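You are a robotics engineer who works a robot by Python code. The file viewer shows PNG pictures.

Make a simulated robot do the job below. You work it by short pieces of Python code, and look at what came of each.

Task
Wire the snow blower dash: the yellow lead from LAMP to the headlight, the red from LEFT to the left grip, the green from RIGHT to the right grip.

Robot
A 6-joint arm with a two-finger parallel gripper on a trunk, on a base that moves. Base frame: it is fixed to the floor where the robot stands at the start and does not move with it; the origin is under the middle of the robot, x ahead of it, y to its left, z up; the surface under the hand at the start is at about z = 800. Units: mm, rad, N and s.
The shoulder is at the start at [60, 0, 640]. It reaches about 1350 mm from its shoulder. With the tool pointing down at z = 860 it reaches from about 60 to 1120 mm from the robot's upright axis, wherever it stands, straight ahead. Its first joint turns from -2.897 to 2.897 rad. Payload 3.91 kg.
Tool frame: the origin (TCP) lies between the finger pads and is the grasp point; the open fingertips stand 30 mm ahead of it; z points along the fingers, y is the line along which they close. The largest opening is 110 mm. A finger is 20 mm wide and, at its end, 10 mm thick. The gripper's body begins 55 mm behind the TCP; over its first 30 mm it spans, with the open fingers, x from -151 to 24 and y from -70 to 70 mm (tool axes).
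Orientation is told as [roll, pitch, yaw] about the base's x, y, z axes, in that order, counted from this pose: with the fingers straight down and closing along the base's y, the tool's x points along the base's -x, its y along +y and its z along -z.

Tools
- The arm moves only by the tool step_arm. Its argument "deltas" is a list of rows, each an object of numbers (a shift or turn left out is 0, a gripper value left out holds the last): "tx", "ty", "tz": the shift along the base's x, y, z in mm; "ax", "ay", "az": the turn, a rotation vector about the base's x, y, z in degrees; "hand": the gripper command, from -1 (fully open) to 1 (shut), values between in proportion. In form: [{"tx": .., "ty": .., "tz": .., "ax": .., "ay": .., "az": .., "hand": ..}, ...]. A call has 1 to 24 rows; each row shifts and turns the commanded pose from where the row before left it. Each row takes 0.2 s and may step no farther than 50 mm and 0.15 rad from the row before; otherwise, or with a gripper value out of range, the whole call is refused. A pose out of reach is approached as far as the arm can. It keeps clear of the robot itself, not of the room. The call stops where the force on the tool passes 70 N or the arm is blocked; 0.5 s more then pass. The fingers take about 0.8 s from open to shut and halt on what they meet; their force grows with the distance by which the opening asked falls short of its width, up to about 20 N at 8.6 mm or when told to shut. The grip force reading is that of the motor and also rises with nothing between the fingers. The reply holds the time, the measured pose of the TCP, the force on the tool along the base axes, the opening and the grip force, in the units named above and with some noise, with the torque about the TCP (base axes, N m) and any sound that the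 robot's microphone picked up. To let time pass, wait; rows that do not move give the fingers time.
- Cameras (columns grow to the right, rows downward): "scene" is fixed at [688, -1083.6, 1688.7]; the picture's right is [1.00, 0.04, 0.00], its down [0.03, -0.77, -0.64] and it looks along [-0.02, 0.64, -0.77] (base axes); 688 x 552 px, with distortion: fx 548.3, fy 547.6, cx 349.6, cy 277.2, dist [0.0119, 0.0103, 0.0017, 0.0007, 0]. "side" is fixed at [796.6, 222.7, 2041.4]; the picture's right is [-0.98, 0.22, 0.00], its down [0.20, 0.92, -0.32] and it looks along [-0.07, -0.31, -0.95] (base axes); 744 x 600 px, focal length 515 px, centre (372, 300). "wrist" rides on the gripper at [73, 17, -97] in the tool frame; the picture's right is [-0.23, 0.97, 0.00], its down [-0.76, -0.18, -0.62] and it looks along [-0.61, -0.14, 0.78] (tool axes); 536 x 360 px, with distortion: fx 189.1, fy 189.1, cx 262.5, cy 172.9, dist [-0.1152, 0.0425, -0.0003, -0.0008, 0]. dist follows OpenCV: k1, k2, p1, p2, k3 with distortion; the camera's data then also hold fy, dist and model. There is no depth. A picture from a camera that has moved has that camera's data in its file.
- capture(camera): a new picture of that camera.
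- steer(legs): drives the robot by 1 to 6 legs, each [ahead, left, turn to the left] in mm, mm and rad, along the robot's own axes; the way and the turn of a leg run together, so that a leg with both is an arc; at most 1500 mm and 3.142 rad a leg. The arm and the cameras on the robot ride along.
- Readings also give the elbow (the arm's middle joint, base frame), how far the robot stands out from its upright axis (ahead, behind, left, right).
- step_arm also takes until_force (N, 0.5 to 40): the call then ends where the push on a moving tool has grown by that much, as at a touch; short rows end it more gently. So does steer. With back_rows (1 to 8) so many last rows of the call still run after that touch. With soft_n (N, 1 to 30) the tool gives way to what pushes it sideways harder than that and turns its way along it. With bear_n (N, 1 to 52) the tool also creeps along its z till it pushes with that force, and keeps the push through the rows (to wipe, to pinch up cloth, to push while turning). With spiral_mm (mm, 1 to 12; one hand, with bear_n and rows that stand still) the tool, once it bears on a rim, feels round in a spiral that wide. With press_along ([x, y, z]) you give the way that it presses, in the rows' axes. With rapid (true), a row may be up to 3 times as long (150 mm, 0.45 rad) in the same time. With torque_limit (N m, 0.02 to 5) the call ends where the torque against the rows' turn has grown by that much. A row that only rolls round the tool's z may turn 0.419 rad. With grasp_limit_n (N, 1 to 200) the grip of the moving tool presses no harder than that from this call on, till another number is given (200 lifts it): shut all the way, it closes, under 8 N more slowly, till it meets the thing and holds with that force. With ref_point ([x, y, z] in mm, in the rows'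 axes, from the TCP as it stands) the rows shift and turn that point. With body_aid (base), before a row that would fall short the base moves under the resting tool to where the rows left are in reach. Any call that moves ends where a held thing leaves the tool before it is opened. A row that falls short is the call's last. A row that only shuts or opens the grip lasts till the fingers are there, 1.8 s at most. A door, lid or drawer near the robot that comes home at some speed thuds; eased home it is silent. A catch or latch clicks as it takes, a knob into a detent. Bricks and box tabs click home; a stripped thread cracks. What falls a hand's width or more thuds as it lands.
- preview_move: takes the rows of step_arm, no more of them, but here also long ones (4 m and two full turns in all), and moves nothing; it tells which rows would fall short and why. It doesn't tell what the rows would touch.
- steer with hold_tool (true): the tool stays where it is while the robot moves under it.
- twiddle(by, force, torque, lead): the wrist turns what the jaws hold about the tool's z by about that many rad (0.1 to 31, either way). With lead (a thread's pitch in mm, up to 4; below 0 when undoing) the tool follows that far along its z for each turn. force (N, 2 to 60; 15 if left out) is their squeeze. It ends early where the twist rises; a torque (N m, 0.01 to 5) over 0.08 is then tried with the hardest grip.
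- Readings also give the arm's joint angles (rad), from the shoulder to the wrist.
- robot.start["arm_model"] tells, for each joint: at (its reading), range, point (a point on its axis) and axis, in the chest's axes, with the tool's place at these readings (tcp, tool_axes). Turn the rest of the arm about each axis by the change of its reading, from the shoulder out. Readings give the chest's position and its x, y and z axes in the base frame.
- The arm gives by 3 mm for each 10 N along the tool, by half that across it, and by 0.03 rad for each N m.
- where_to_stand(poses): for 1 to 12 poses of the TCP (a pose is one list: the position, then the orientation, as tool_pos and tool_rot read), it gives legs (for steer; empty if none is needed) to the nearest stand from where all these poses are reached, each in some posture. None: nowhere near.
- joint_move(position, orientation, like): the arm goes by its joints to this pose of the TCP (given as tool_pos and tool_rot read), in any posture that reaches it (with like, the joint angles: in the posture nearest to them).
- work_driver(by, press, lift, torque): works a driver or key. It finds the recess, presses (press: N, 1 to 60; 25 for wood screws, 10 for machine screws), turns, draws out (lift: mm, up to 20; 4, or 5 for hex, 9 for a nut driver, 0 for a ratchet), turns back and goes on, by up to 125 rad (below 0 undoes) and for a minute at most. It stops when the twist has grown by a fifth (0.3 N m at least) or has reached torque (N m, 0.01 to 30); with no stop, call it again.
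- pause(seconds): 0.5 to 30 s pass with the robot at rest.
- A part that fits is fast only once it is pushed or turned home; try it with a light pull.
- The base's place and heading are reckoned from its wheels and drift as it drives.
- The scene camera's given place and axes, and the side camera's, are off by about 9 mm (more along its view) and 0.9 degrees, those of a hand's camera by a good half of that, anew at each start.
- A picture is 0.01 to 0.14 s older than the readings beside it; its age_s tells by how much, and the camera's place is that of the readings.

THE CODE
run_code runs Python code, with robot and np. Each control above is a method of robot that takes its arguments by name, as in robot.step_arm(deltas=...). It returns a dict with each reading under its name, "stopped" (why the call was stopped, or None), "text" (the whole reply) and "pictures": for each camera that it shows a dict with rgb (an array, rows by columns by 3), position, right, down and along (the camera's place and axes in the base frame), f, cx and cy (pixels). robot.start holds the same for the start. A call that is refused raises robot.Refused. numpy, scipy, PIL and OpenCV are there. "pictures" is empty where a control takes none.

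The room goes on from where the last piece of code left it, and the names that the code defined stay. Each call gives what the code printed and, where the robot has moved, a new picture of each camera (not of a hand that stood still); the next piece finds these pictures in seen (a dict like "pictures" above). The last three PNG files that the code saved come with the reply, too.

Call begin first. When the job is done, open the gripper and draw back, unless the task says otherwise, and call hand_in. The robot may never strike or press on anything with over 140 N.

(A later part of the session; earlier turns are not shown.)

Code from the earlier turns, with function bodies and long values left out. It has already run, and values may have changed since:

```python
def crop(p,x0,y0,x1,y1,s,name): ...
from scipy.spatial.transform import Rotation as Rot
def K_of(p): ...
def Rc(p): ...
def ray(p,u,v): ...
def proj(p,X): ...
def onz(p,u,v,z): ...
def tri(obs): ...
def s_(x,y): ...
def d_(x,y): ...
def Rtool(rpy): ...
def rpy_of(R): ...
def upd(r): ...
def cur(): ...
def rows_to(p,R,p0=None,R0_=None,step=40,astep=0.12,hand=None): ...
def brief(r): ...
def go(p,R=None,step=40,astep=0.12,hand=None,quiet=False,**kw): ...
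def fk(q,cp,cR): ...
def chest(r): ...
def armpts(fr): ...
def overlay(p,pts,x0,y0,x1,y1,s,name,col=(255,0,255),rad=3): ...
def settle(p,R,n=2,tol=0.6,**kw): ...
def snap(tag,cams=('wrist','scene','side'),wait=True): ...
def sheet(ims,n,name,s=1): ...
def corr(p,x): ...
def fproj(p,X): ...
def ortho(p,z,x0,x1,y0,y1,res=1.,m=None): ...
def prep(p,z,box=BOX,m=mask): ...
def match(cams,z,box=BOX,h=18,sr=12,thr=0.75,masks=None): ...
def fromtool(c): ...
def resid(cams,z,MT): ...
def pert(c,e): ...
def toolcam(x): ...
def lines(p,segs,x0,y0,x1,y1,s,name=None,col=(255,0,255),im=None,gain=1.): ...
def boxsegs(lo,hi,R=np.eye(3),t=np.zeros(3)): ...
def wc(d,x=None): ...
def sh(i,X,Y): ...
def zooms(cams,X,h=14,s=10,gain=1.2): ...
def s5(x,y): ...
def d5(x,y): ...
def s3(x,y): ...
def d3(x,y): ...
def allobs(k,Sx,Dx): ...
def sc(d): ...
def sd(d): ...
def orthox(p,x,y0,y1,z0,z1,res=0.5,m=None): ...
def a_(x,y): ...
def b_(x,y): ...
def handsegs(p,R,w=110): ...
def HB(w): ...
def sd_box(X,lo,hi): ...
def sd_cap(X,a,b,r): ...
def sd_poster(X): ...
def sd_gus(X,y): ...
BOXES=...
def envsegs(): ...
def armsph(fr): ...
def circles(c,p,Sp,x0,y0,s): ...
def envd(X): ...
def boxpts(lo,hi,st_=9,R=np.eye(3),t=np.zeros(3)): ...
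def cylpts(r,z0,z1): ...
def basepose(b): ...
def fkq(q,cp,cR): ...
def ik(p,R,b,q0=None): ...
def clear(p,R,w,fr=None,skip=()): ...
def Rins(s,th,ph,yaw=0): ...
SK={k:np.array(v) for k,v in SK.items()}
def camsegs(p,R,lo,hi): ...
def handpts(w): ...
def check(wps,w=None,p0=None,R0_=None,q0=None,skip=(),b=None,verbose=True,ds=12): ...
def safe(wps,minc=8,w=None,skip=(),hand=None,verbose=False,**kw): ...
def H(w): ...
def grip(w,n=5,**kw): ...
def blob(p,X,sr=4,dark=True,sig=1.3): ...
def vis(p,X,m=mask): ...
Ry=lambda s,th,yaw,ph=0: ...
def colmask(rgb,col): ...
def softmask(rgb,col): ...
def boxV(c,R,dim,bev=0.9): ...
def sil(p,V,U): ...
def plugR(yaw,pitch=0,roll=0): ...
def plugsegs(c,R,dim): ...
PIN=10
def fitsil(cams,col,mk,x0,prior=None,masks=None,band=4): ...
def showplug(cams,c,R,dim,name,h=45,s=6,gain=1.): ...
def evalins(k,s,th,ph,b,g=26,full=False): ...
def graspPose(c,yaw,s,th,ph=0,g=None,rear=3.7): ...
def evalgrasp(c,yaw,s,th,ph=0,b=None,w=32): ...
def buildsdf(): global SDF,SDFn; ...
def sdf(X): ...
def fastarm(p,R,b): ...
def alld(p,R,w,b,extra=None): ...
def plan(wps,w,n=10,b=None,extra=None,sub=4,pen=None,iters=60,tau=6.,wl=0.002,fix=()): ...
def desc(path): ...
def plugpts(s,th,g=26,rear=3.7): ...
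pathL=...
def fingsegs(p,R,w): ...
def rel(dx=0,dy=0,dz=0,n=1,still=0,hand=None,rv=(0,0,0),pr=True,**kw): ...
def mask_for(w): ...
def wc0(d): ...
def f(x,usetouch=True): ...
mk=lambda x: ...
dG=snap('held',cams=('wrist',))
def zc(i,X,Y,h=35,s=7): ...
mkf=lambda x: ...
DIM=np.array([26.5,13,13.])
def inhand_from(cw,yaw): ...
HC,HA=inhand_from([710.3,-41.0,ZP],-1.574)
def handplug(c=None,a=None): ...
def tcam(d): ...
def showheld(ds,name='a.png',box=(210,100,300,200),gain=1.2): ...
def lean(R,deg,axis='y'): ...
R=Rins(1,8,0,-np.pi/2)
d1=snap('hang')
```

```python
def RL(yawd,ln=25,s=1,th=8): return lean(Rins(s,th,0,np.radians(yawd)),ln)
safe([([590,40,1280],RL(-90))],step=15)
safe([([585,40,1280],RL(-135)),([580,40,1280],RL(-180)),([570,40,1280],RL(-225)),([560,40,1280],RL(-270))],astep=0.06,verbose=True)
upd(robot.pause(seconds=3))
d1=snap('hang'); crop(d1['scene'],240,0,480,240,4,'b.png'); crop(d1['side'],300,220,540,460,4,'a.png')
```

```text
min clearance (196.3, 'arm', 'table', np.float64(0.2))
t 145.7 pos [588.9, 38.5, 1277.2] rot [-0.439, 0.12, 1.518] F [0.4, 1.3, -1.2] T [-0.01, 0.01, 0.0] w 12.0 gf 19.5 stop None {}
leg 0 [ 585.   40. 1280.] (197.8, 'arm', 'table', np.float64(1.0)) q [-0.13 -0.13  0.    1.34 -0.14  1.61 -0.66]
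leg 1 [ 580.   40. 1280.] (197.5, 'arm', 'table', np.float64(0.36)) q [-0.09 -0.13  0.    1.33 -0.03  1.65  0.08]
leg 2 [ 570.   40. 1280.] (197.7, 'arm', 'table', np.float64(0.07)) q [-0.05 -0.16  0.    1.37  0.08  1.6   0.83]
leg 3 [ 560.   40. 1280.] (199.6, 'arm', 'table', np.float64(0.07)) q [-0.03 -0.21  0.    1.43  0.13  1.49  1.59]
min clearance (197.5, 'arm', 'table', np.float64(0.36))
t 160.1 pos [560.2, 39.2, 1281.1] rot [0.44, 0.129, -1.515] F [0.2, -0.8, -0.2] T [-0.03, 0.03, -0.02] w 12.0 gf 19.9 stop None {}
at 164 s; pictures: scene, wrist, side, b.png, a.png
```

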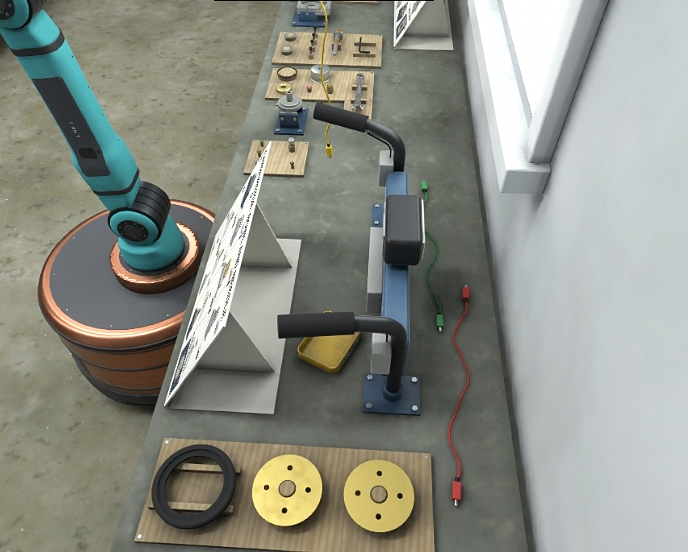

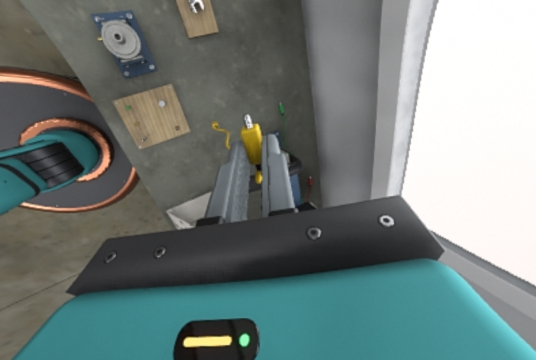

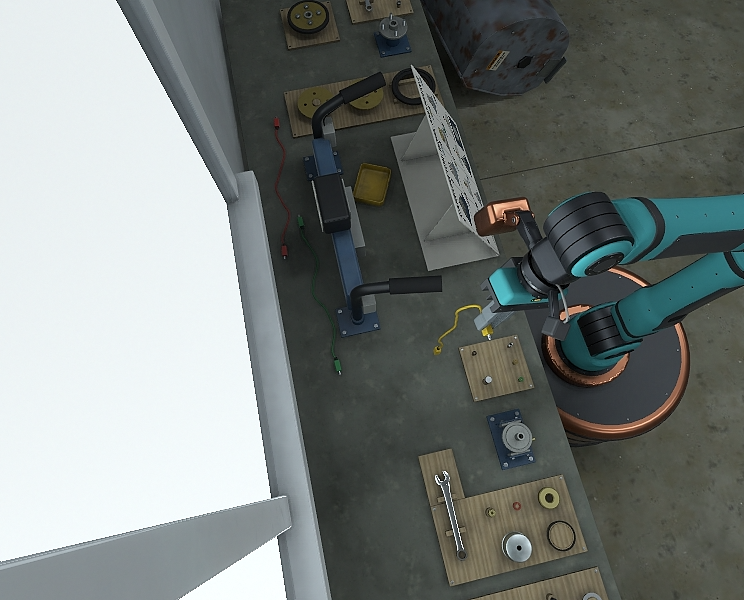

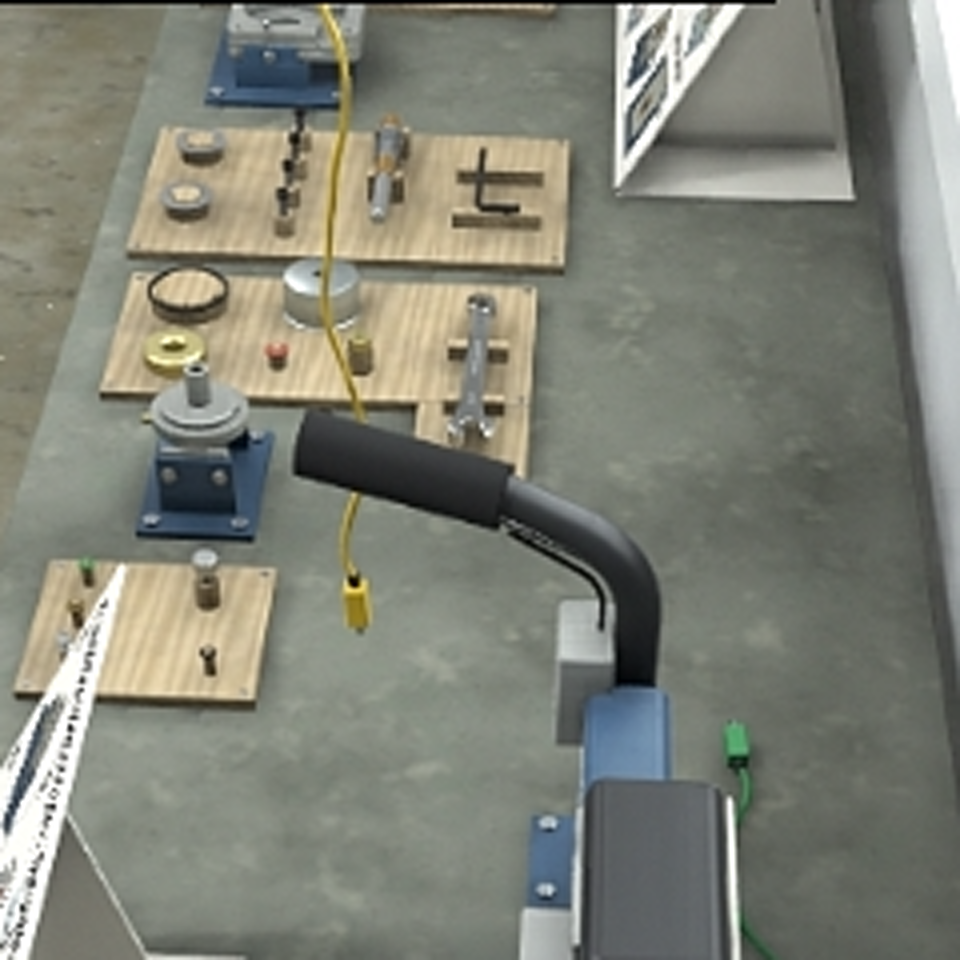

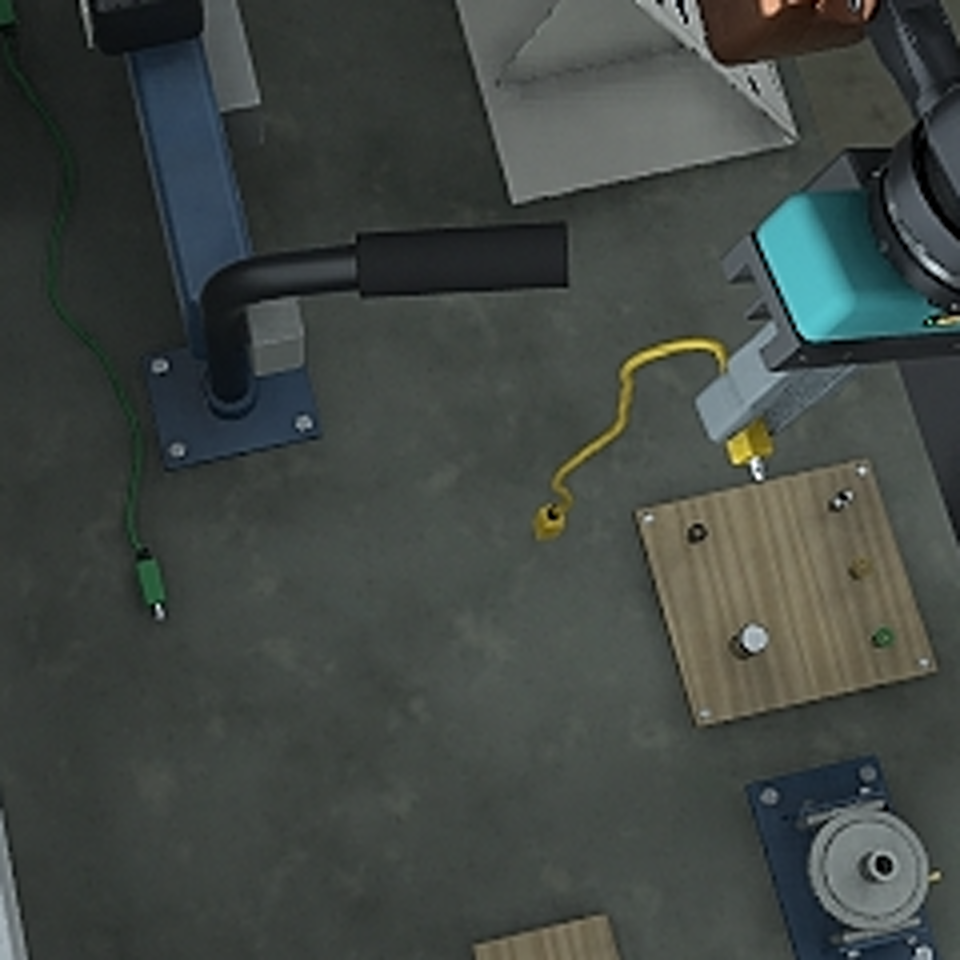

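```python
h2,e=tri([(sd(d1),437,350.3),(sc(d1),329,150.4),(wc(d1),216,125)]); off2=h2-cur()[0]; print(h2,e,off2)
R=RL(90)
def hangto(x,y,z=1280): return (np.array([x-off2[0],y-off2[1],z]),R)
safe([hangto(535,-60,1295),hangto(528,-140,1295),hangto(570,-175,1280),hangto(622,-172,1260)],step=8)
upd(robot.pause(seconds=3))
d1=snap('hang'); crop(d1['scene'],240,40,480,300,4,'b.png'); crop(d1['side'],300,130,540,370,4,'a.png')
```

```text
[589.786  -7.462 881.003] [1.7, 0.5, 1.7] [  29.586  -46.862 -400.197]
min clearance (156.6, 'finger', 'gripL', np.float64(1.0))
t 173.3 pos [594.0, -125.2, 1259.6] rot [0.439, 0.122, -1.512] F [0.5, 0.2, 0.0] T [0.01, -0.01, -0.01] w 11.9 gf 19.3 stop None {}
at 177 s; pictures: scene, wrist, side, b.png, a.png
```

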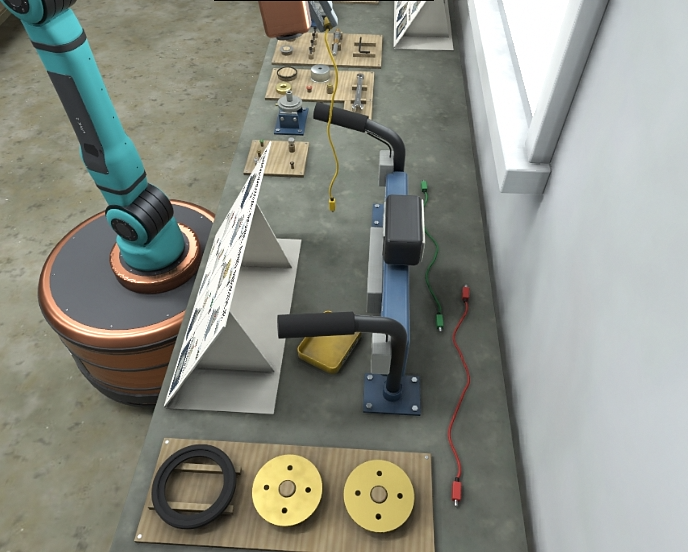

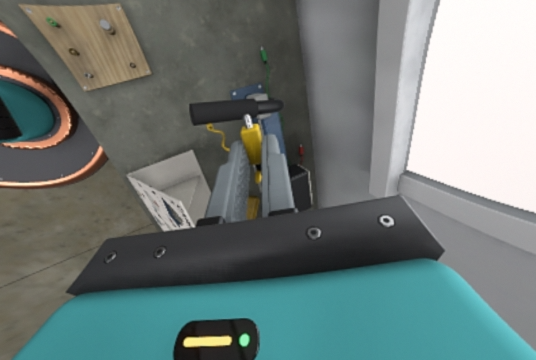

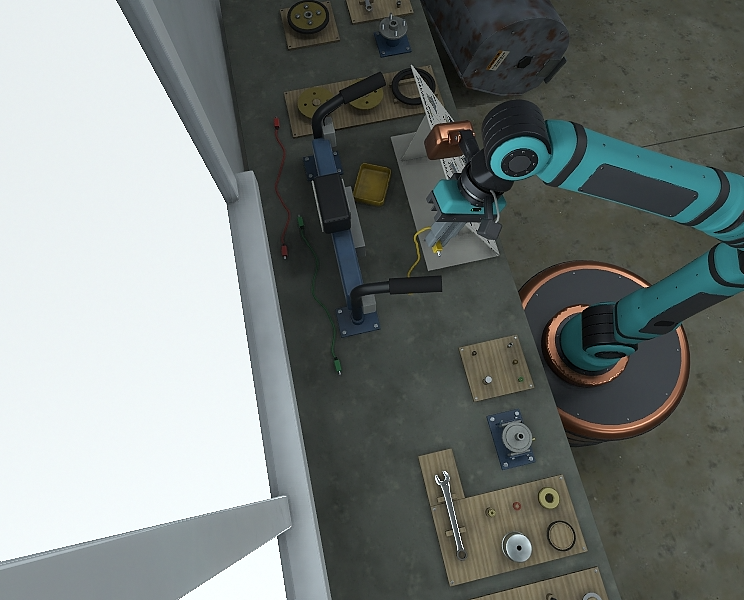

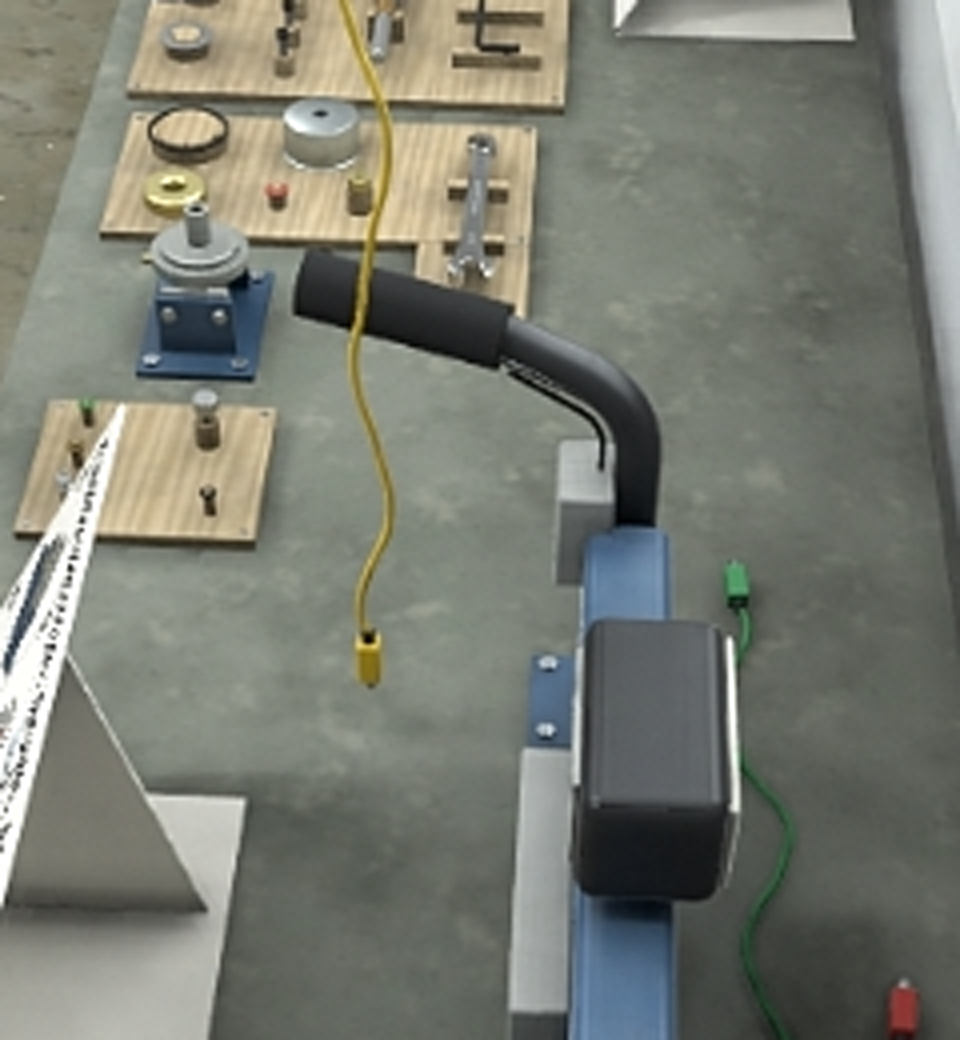

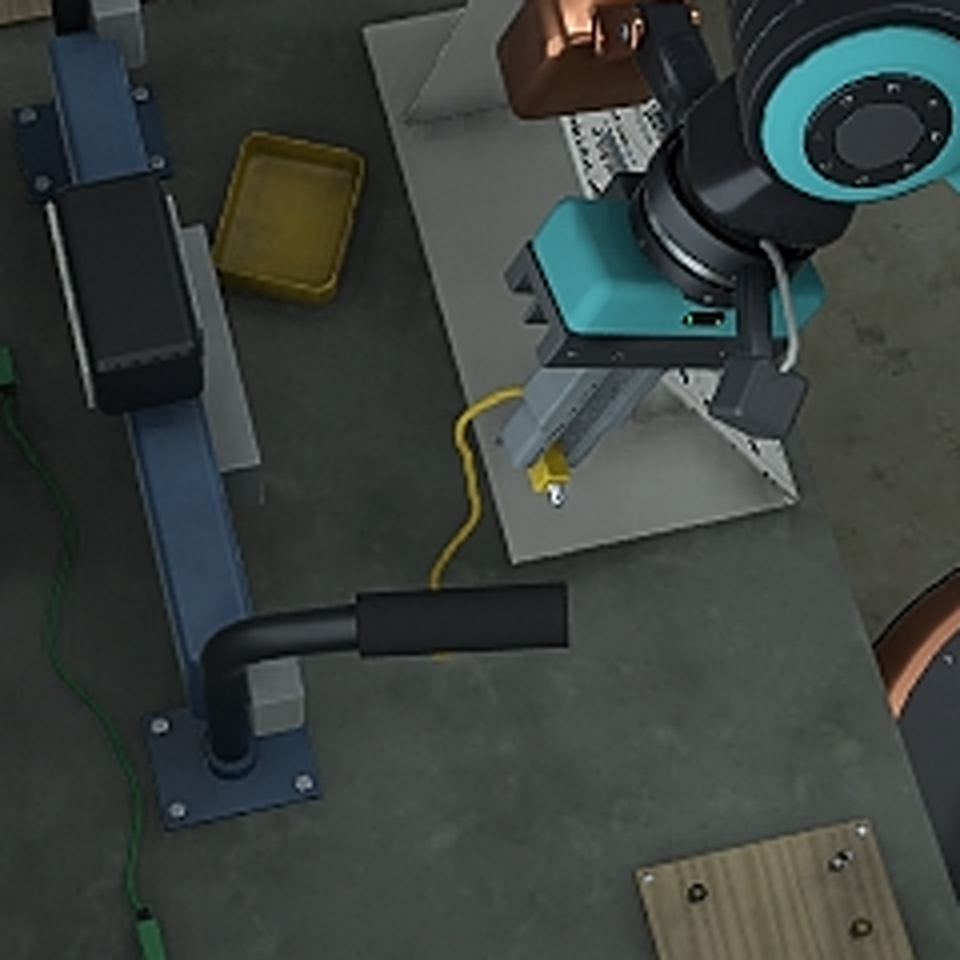

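```python
safe([([594,-118,1228],RL(90)),([597,-165,1203],RL(90,22)),([603,-230,1168],RL(88,15)),pathL[0]],step=8,astep=0.03)
upd(robot.pause(seconds=1))
d1=snap('laid'); crop(d1['scene'],240,60,480,320,4,'b.png'); crop(d1['side'],300,130,540,370,4,'a.png'); showheld([dG,d1],'c.png')
```

```text
min clearance (80.2, 'copper', 'poster', np.float64(1.0))
t 187.7 pos [614.5, -330.7, 1099.9] rot [-0.003, 0.134, -1.746] F [0.6, -0.1, -0.7] T [0.01, 0.0, -0.02] w 11.9 gf 20.1 stop None {}
at 189 s; pictures: scene, wrist, side, b.png, a.png, c.png
```

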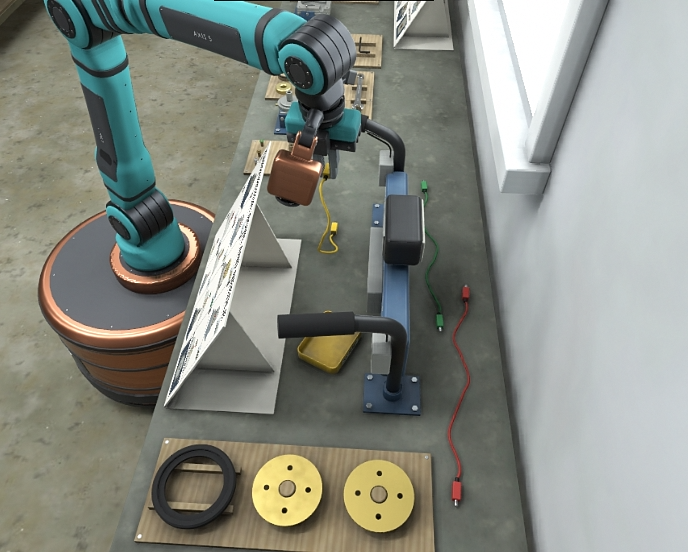

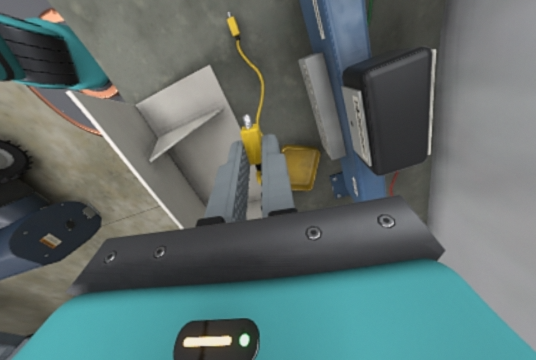

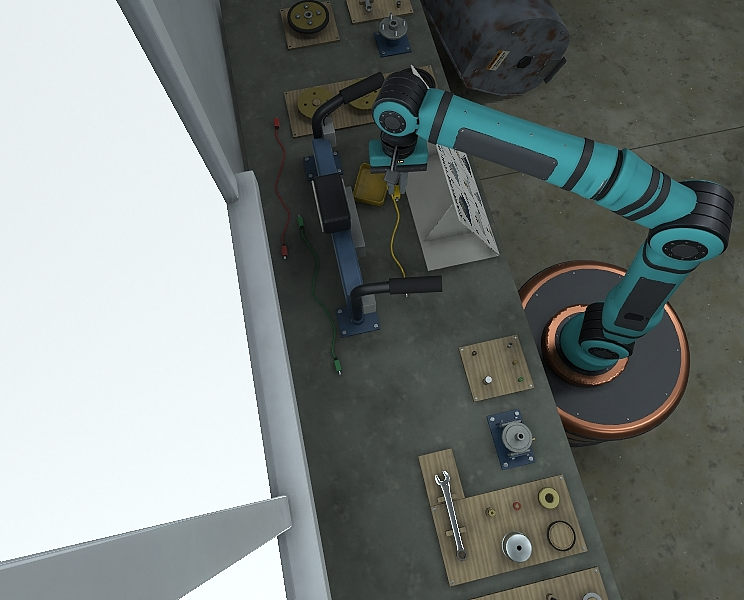

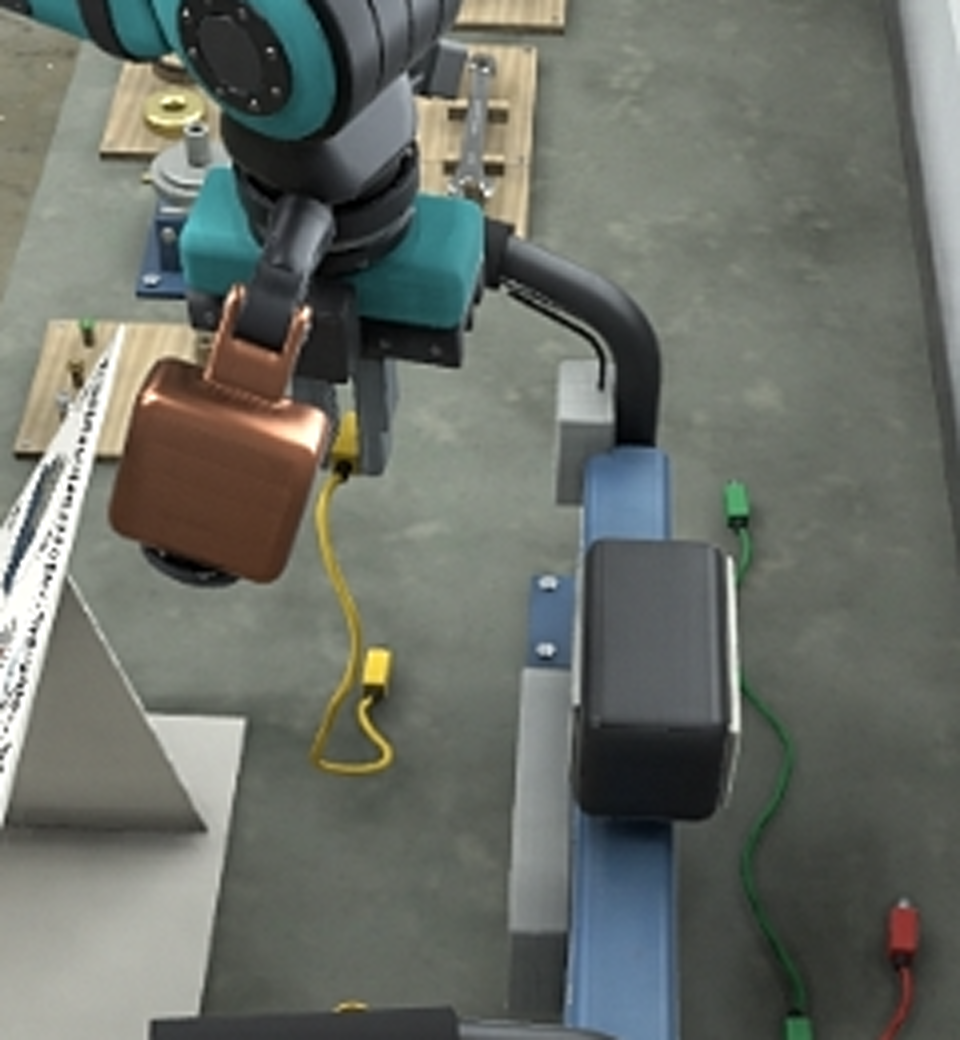

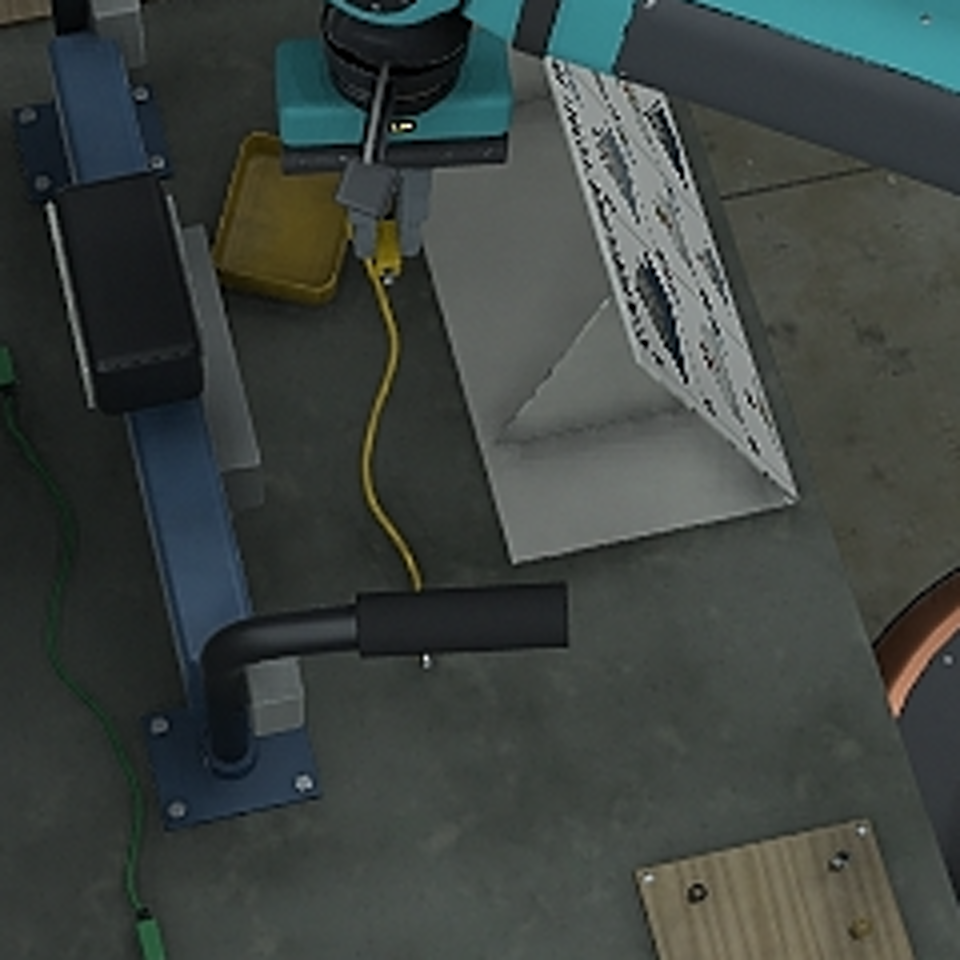

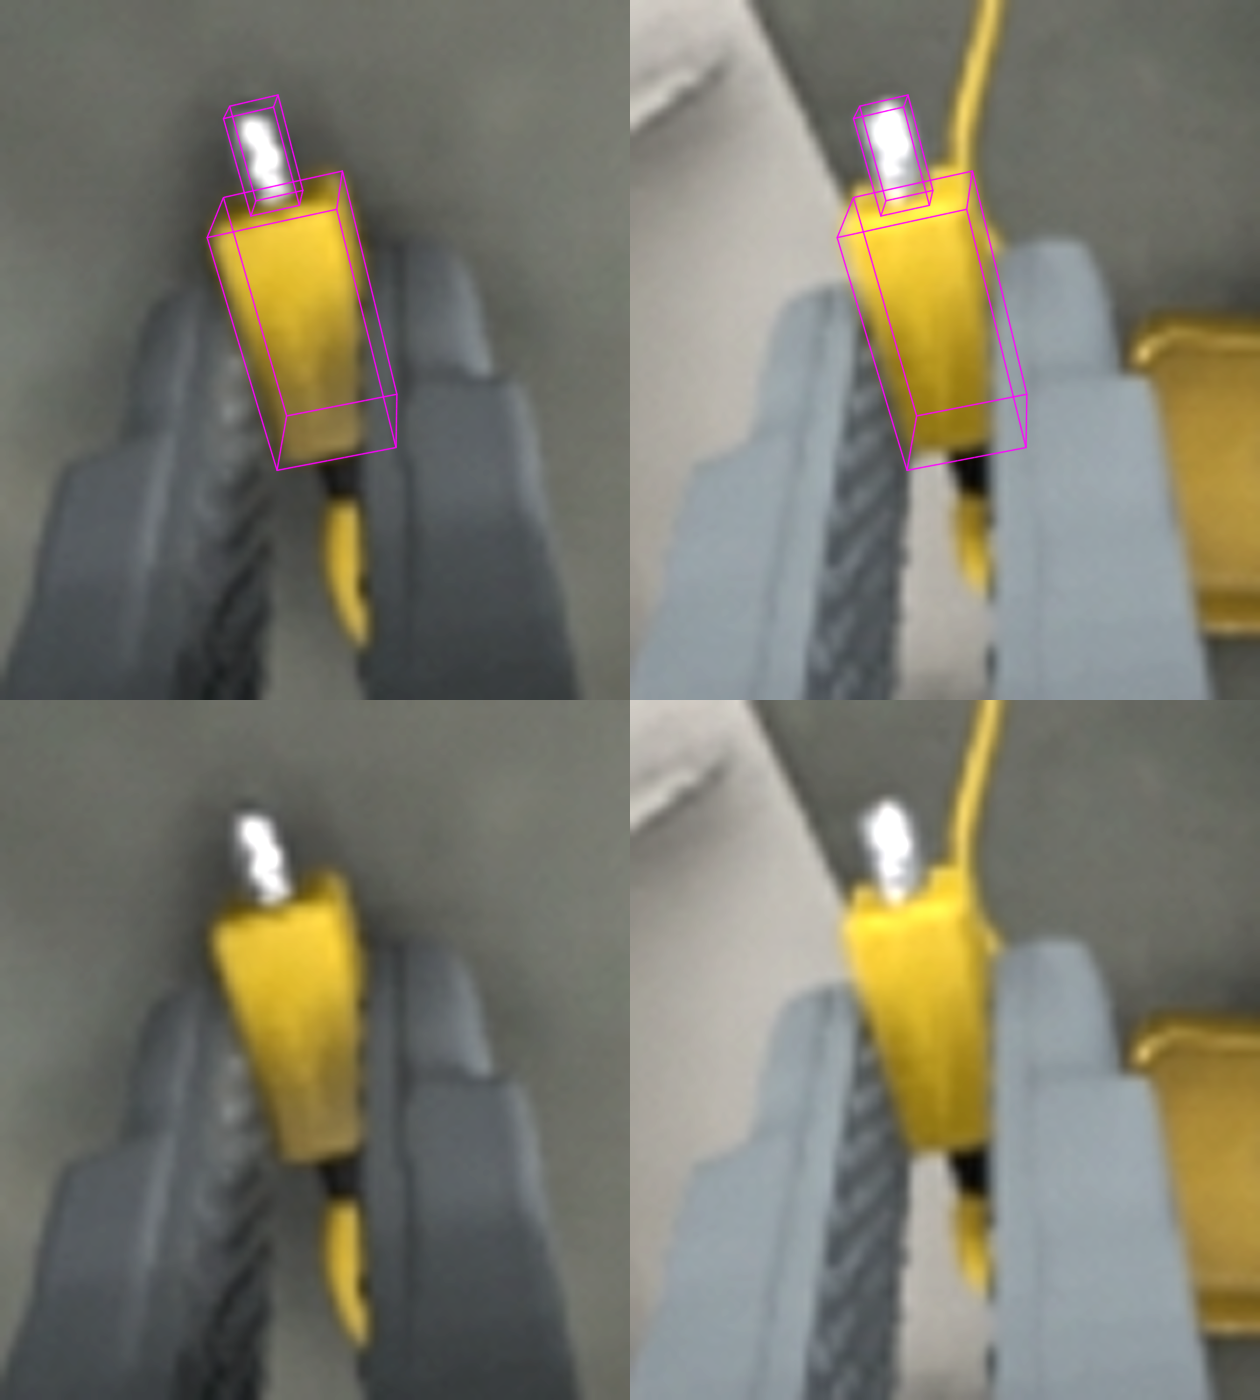

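```python
def inspose(k,ph,gap):
    s=1 if HA[0]>0 else -1; th=np.degrees(np.arcsin(HA[2])); R=Rins(s,th,ph,-0.005)
    tip=HC+HA*(DIM[0]/2+PIN); return SK[k]-np.array([1,-0.005,0])*gap-R@tip,R
pre,Rp=inspose('LAMP',29,5); print(pre,pathL[-1][0])
FSK=[('finger',n) for n in('box','head','plate','gboxL','gboxR','dash','postL','postR','table')]
safe(pathL[1:6],step=12,astep=0.05,w=13)
d1=snap('mid'); 
safe(pathL[6:8],step=10,astep=0.04,w=13)
d2=snap('mid'); sheet([d1['wrist']['rgb'],d2['wrist']['rgb']],2,'a.png',1.5)
print(check([(pre,Rp),inspose('LAMP',29,-10)],skip=FSK))
```

```text
[ 656.121 -385.45   891.748] [ 659.039 -385.407  891.103]
min clearance (28.4, 'body', 'head', np.float64(0.33))
t 195.8 pos [643.1, -426.7, 949.8] rot [-0.236, 0.447, -2.27] F [-0.4, 0.7, 0.2] T [-0.01, -0.02, 0.02] w 11.9 gf 20.2 stop None {}
min clearance (18.7, 'cam', 'head', np.float64(0.5))
t 199.9 pos [648.3, -433.9, 909.0] rot [-0.433, 0.231, -2.81] F [0.6, 0.4, -0.3] T [0.02, 0.02, 0.01] w 12.0 gf 19.9 stop None {}
leg 0 [ 656. -385.  892.] (9.6, 'cam', 'head', np.float64(1.0)) q [0.7  0.29 0.   1.6  0.47 1.5  2.38]
leg 1 [ 671. -386.  892.] (9.4, 'cam', 'head', np.float64(1.0)) q [0.69 0.31 0.   1.57 0.47 1.5  2.4 ]
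(9.4, 'cam', 'head', np.float64(1.0))
at 201 s; pictures: scene, wrist, side, a.png
```

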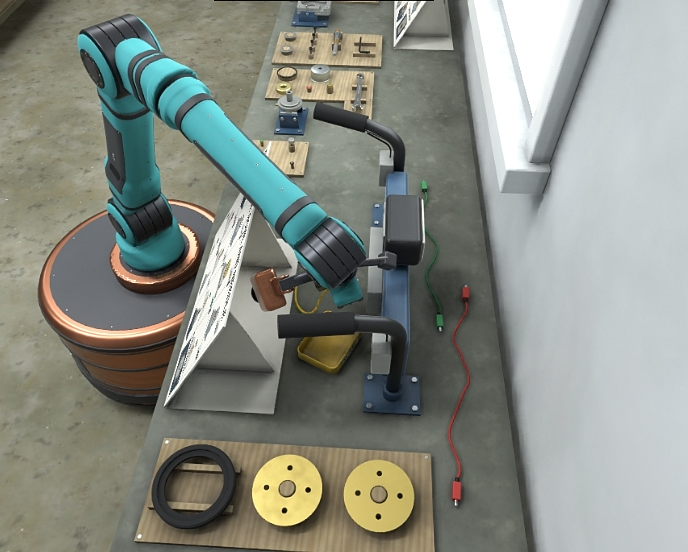

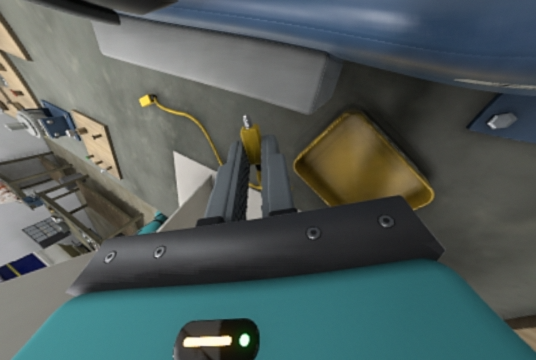

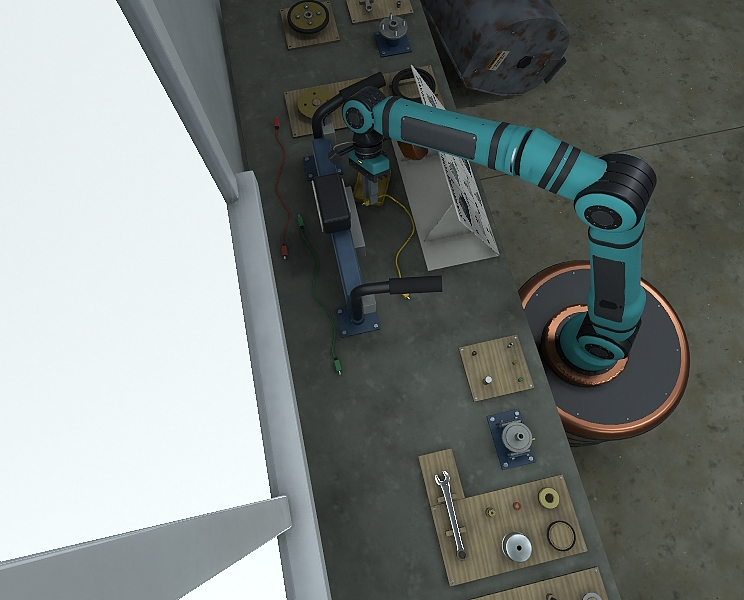

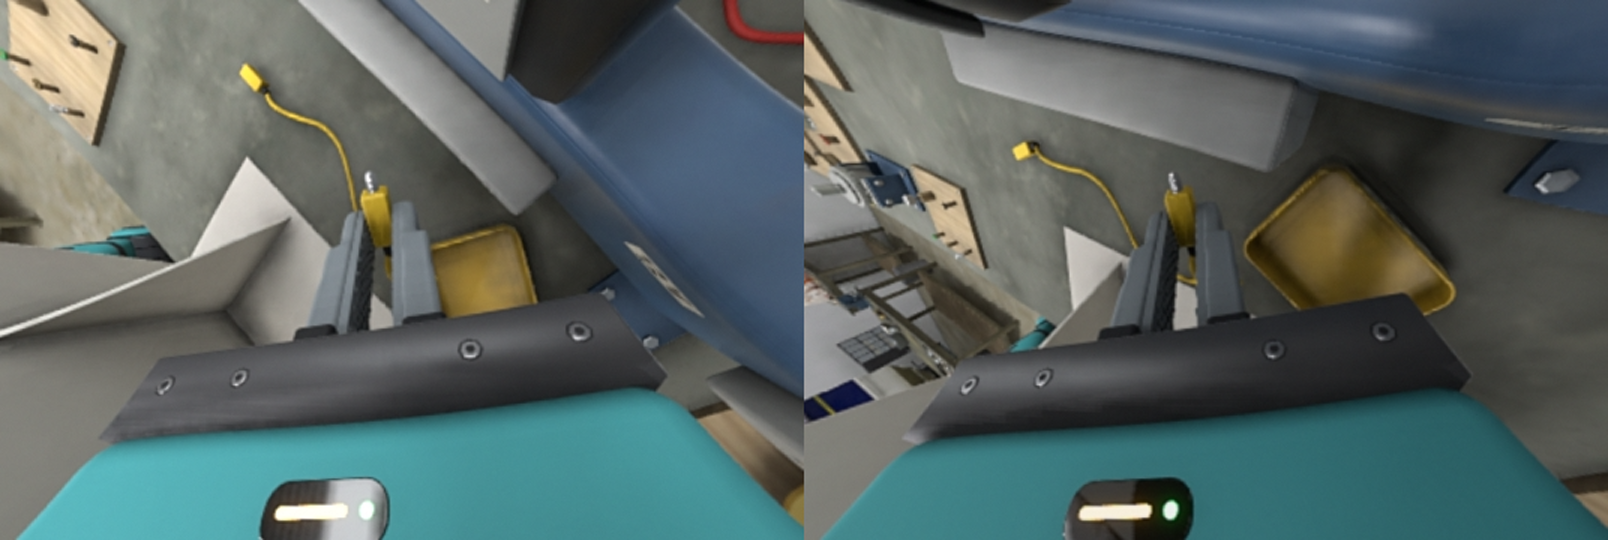

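```python
def glide(p,R,step=4,astep=0.03,uf=6,still=2):
    rows=rows_to(p,R,step=step,astep=astep)+[{'tx':0.}]*still
    while rows:
        r=upd(robot.step_arm(deltas=rows[:24],until_force=uf)); rows=rows[24:]
        if r['stopped']: print('STOPPED',r['stopped']); break
    brief(r); return r
r=glide(pre,Rp)
d3=snap('pre LAMP'); c=wc(d3)
sg=sum([boxsegs(*BOXES[k]) for k in('dash','head','box')],[])
p,R=cur(); hc,hR,_=handplug()
def ring(X,r=3): 
    a=np.linspace(0,2*np.pi,9); Pn=[X+r*np.array([0,np.cos(t),np.sin(t)]) for t in a]; return list(zip(Pn[:-1],Pn[1:]))
lines(c,sg+ring(SK['LAMP'])+plugsegs(p+R@hc,R@hR,DIM),0,0,536,230,3,'a.png')
print('tip',p+R@(HC+HA*23.25)-SK['LAMP'],R@HA)
crop(d3['scene'],240,170,440,370,5,'b.png'); crop(d3['side'],300,90,480,270,5,'c.png')
```

```text
t 204.0 pos [657.1, -385.4, 891.1] rot [-0.515, 0.117, 3.073] F [0.3, 0.4, 0.1] T [0.01, 0.01, -0.01] w 12.0 gf 19.9 stop None {}
tip [-4.244  0.36  -0.478] [ 1.    -0.003  0.   ]
at 205 s; pictures: scene, wrist, side, a.png, b.png, c.png
```

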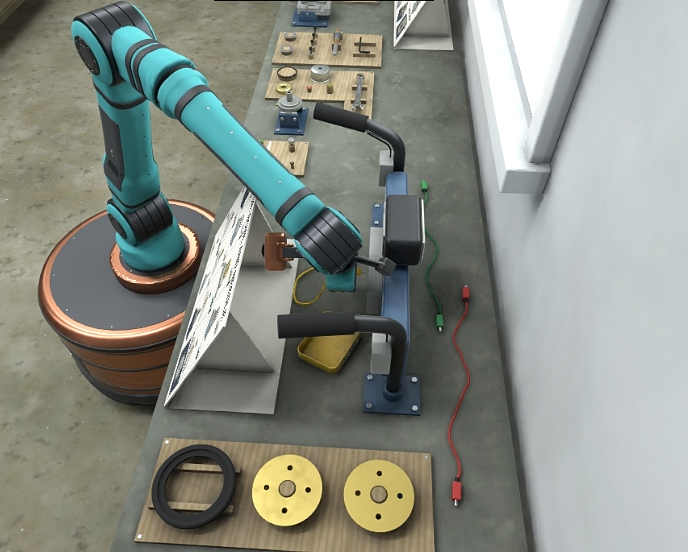

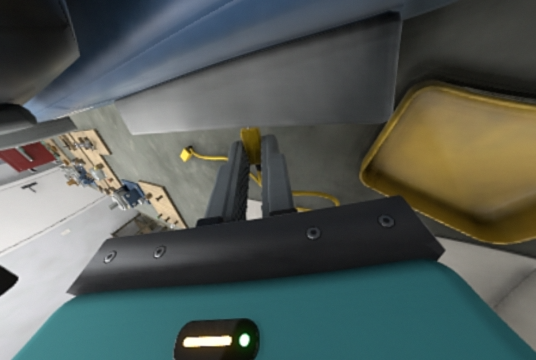

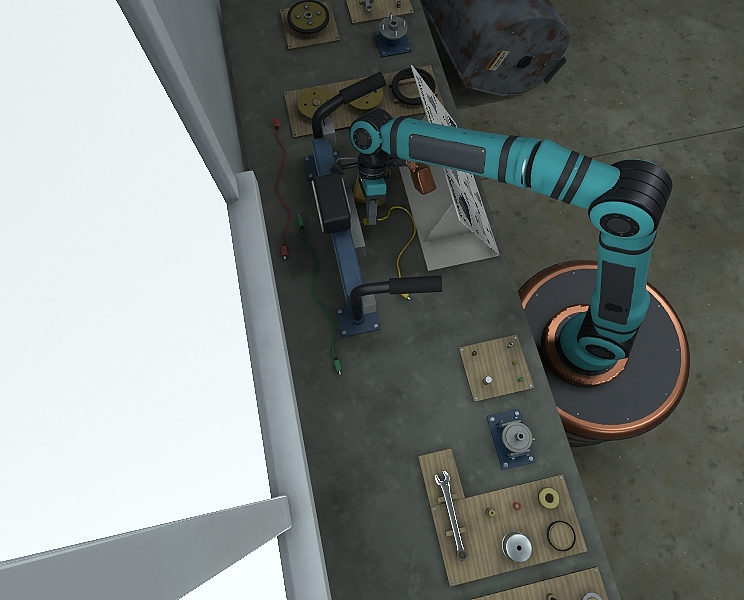

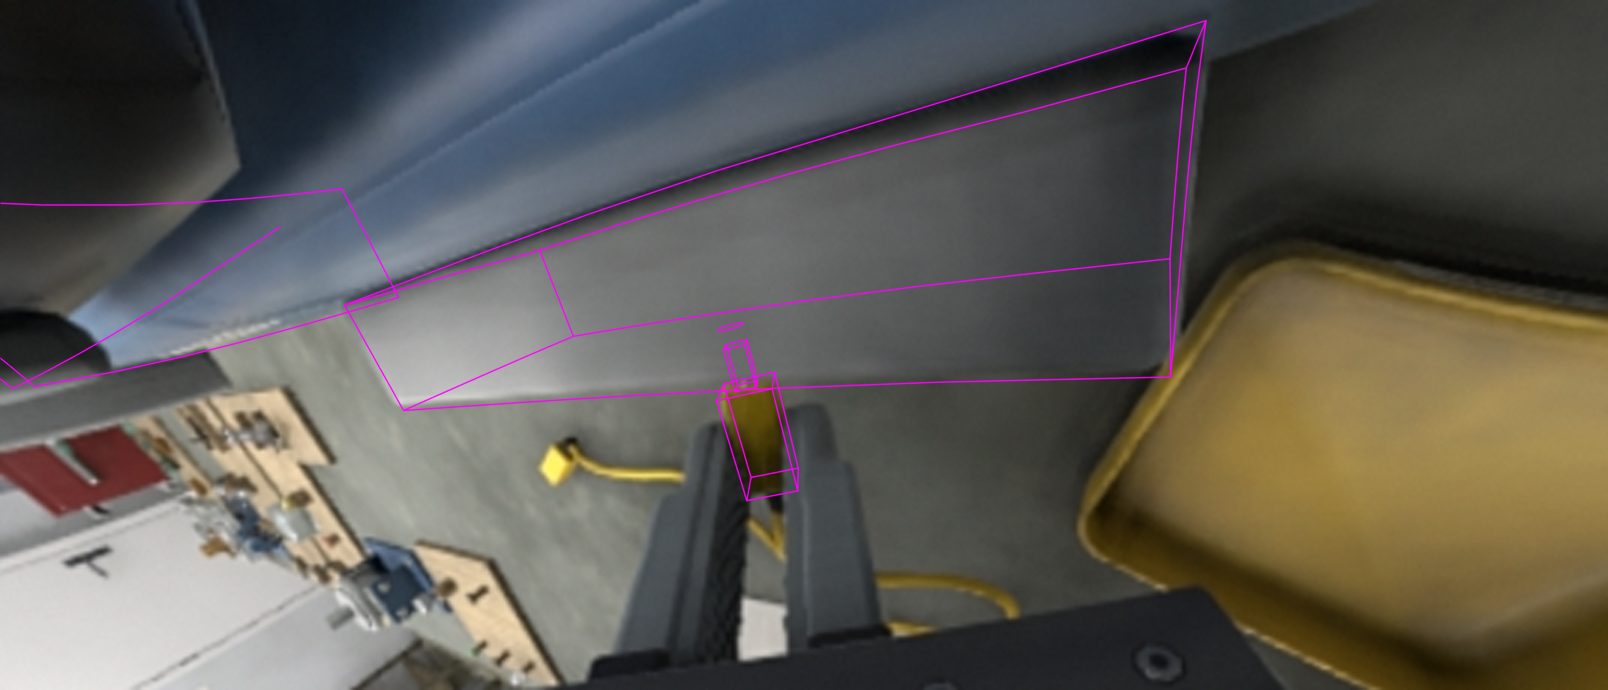

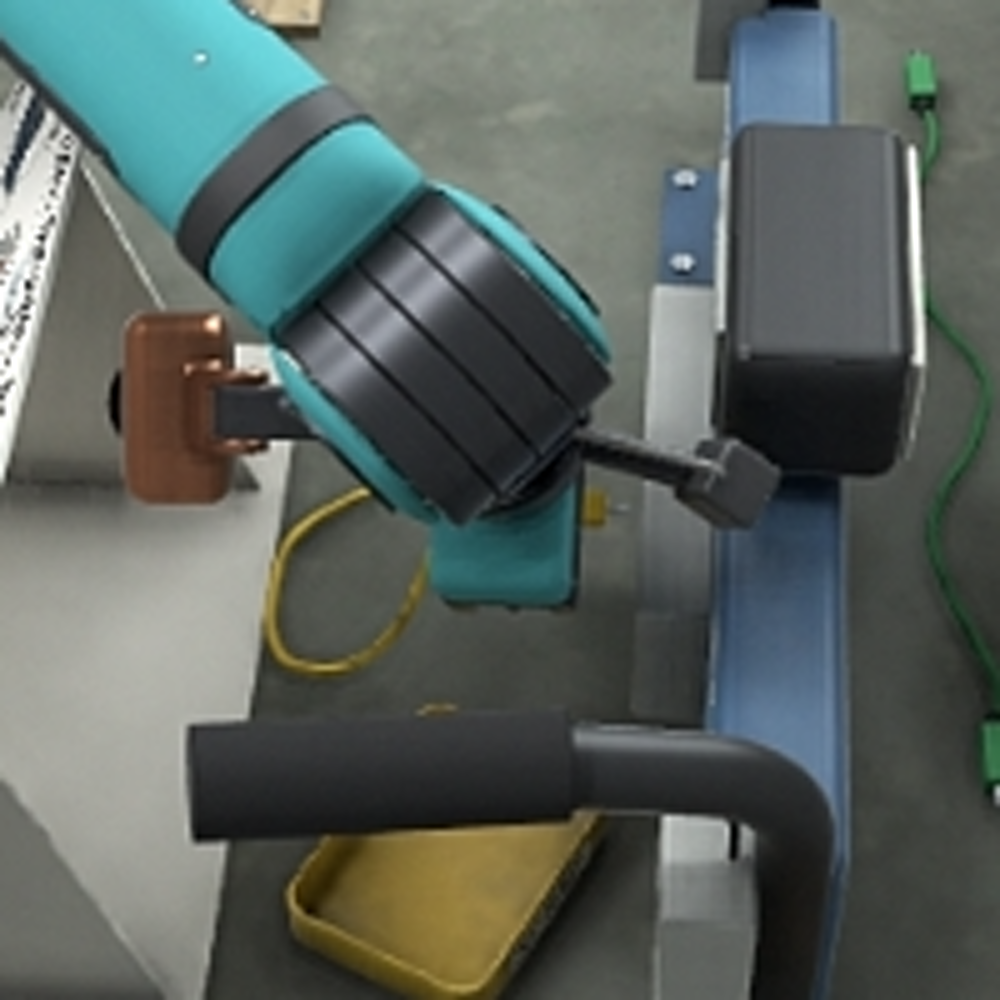

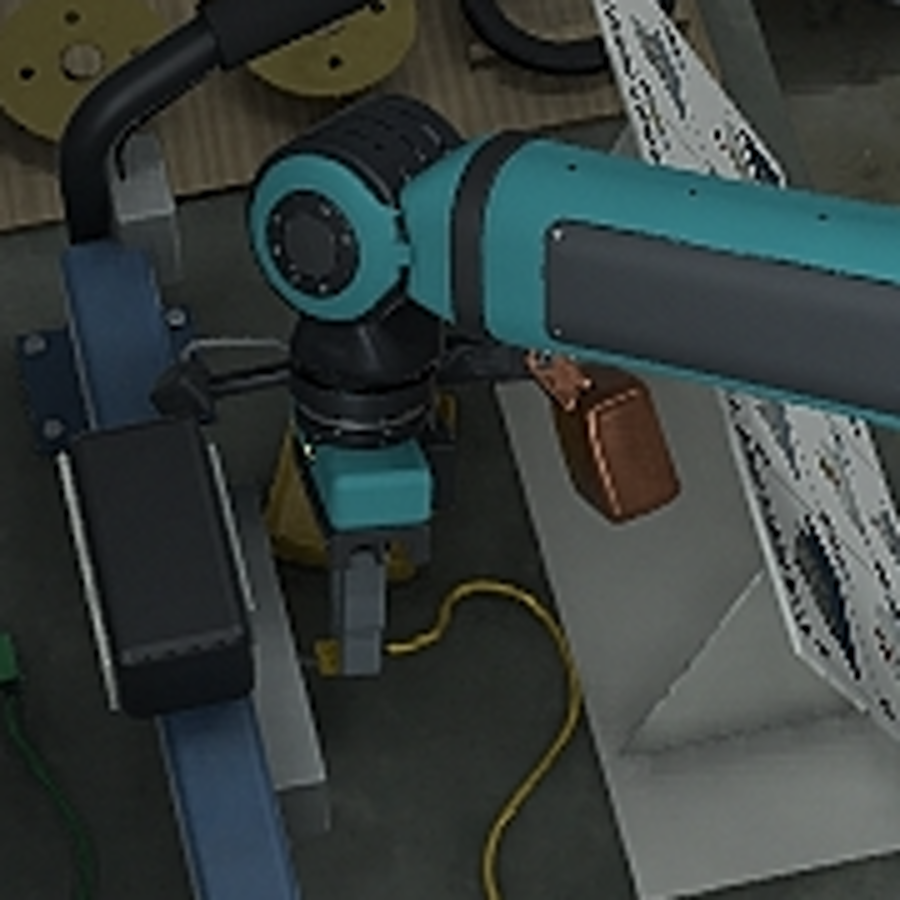

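```python
def tip(k):
    p,R=cur(); return (p+R@(HC+HA*(DIM[0]/2+PIN))-SK[k]).round(2)
def rd(k,t=0.6):
    r=upd(robot.pause(seconds=t)); print('  tip',tip(k),'F',r['contact_force'],'T',r['wrist_torque'],'w',r['gripper_width']); return r
def extra(r): 
    L=[l for l in r['text'].split('\n') if not l.startswith(('time_s','tool_','contact_f','wrist_t','gripper_w','grip_f','joint','elbow','robot x','stands','chest'))]
    if L: print('  >>',L)
rd('LAMP')
r=rel(dx=8,dy=-0.3,dz=0.4,n=12,until_force=3); extra(r); rd('LAMP');
```

```text
tip [-4.24  0.36 -0.48] F [-0.3, -1.3, 0.0] T [0.01, 0.01, -0.01] w 12.0
t 207.8 pos [662.9, -385.0, 891.5] rot [-0.515, 0.119, 3.071] F [1.1, -0.4, 1.7] T [0.02, -0.09, 0.01] w 12.0 gf 20.0 stop stopped in row 11: the force on the tool changed by as much as was asked; the commanded pose now lies on the row's line, as far along as the tool got {}
  >> ["stopped in row 11: the force on the tool changed by as much as was asked; the commanded pose now lies on the row's line, as far along as the tool got"]
  tip [ 1.7   0.56 -0.12] F [0.9, -0.1, 2.1] T [0.02, -0.08, 0.0] w 12.0
at 208 s; pictures: scene, wrist, side
```

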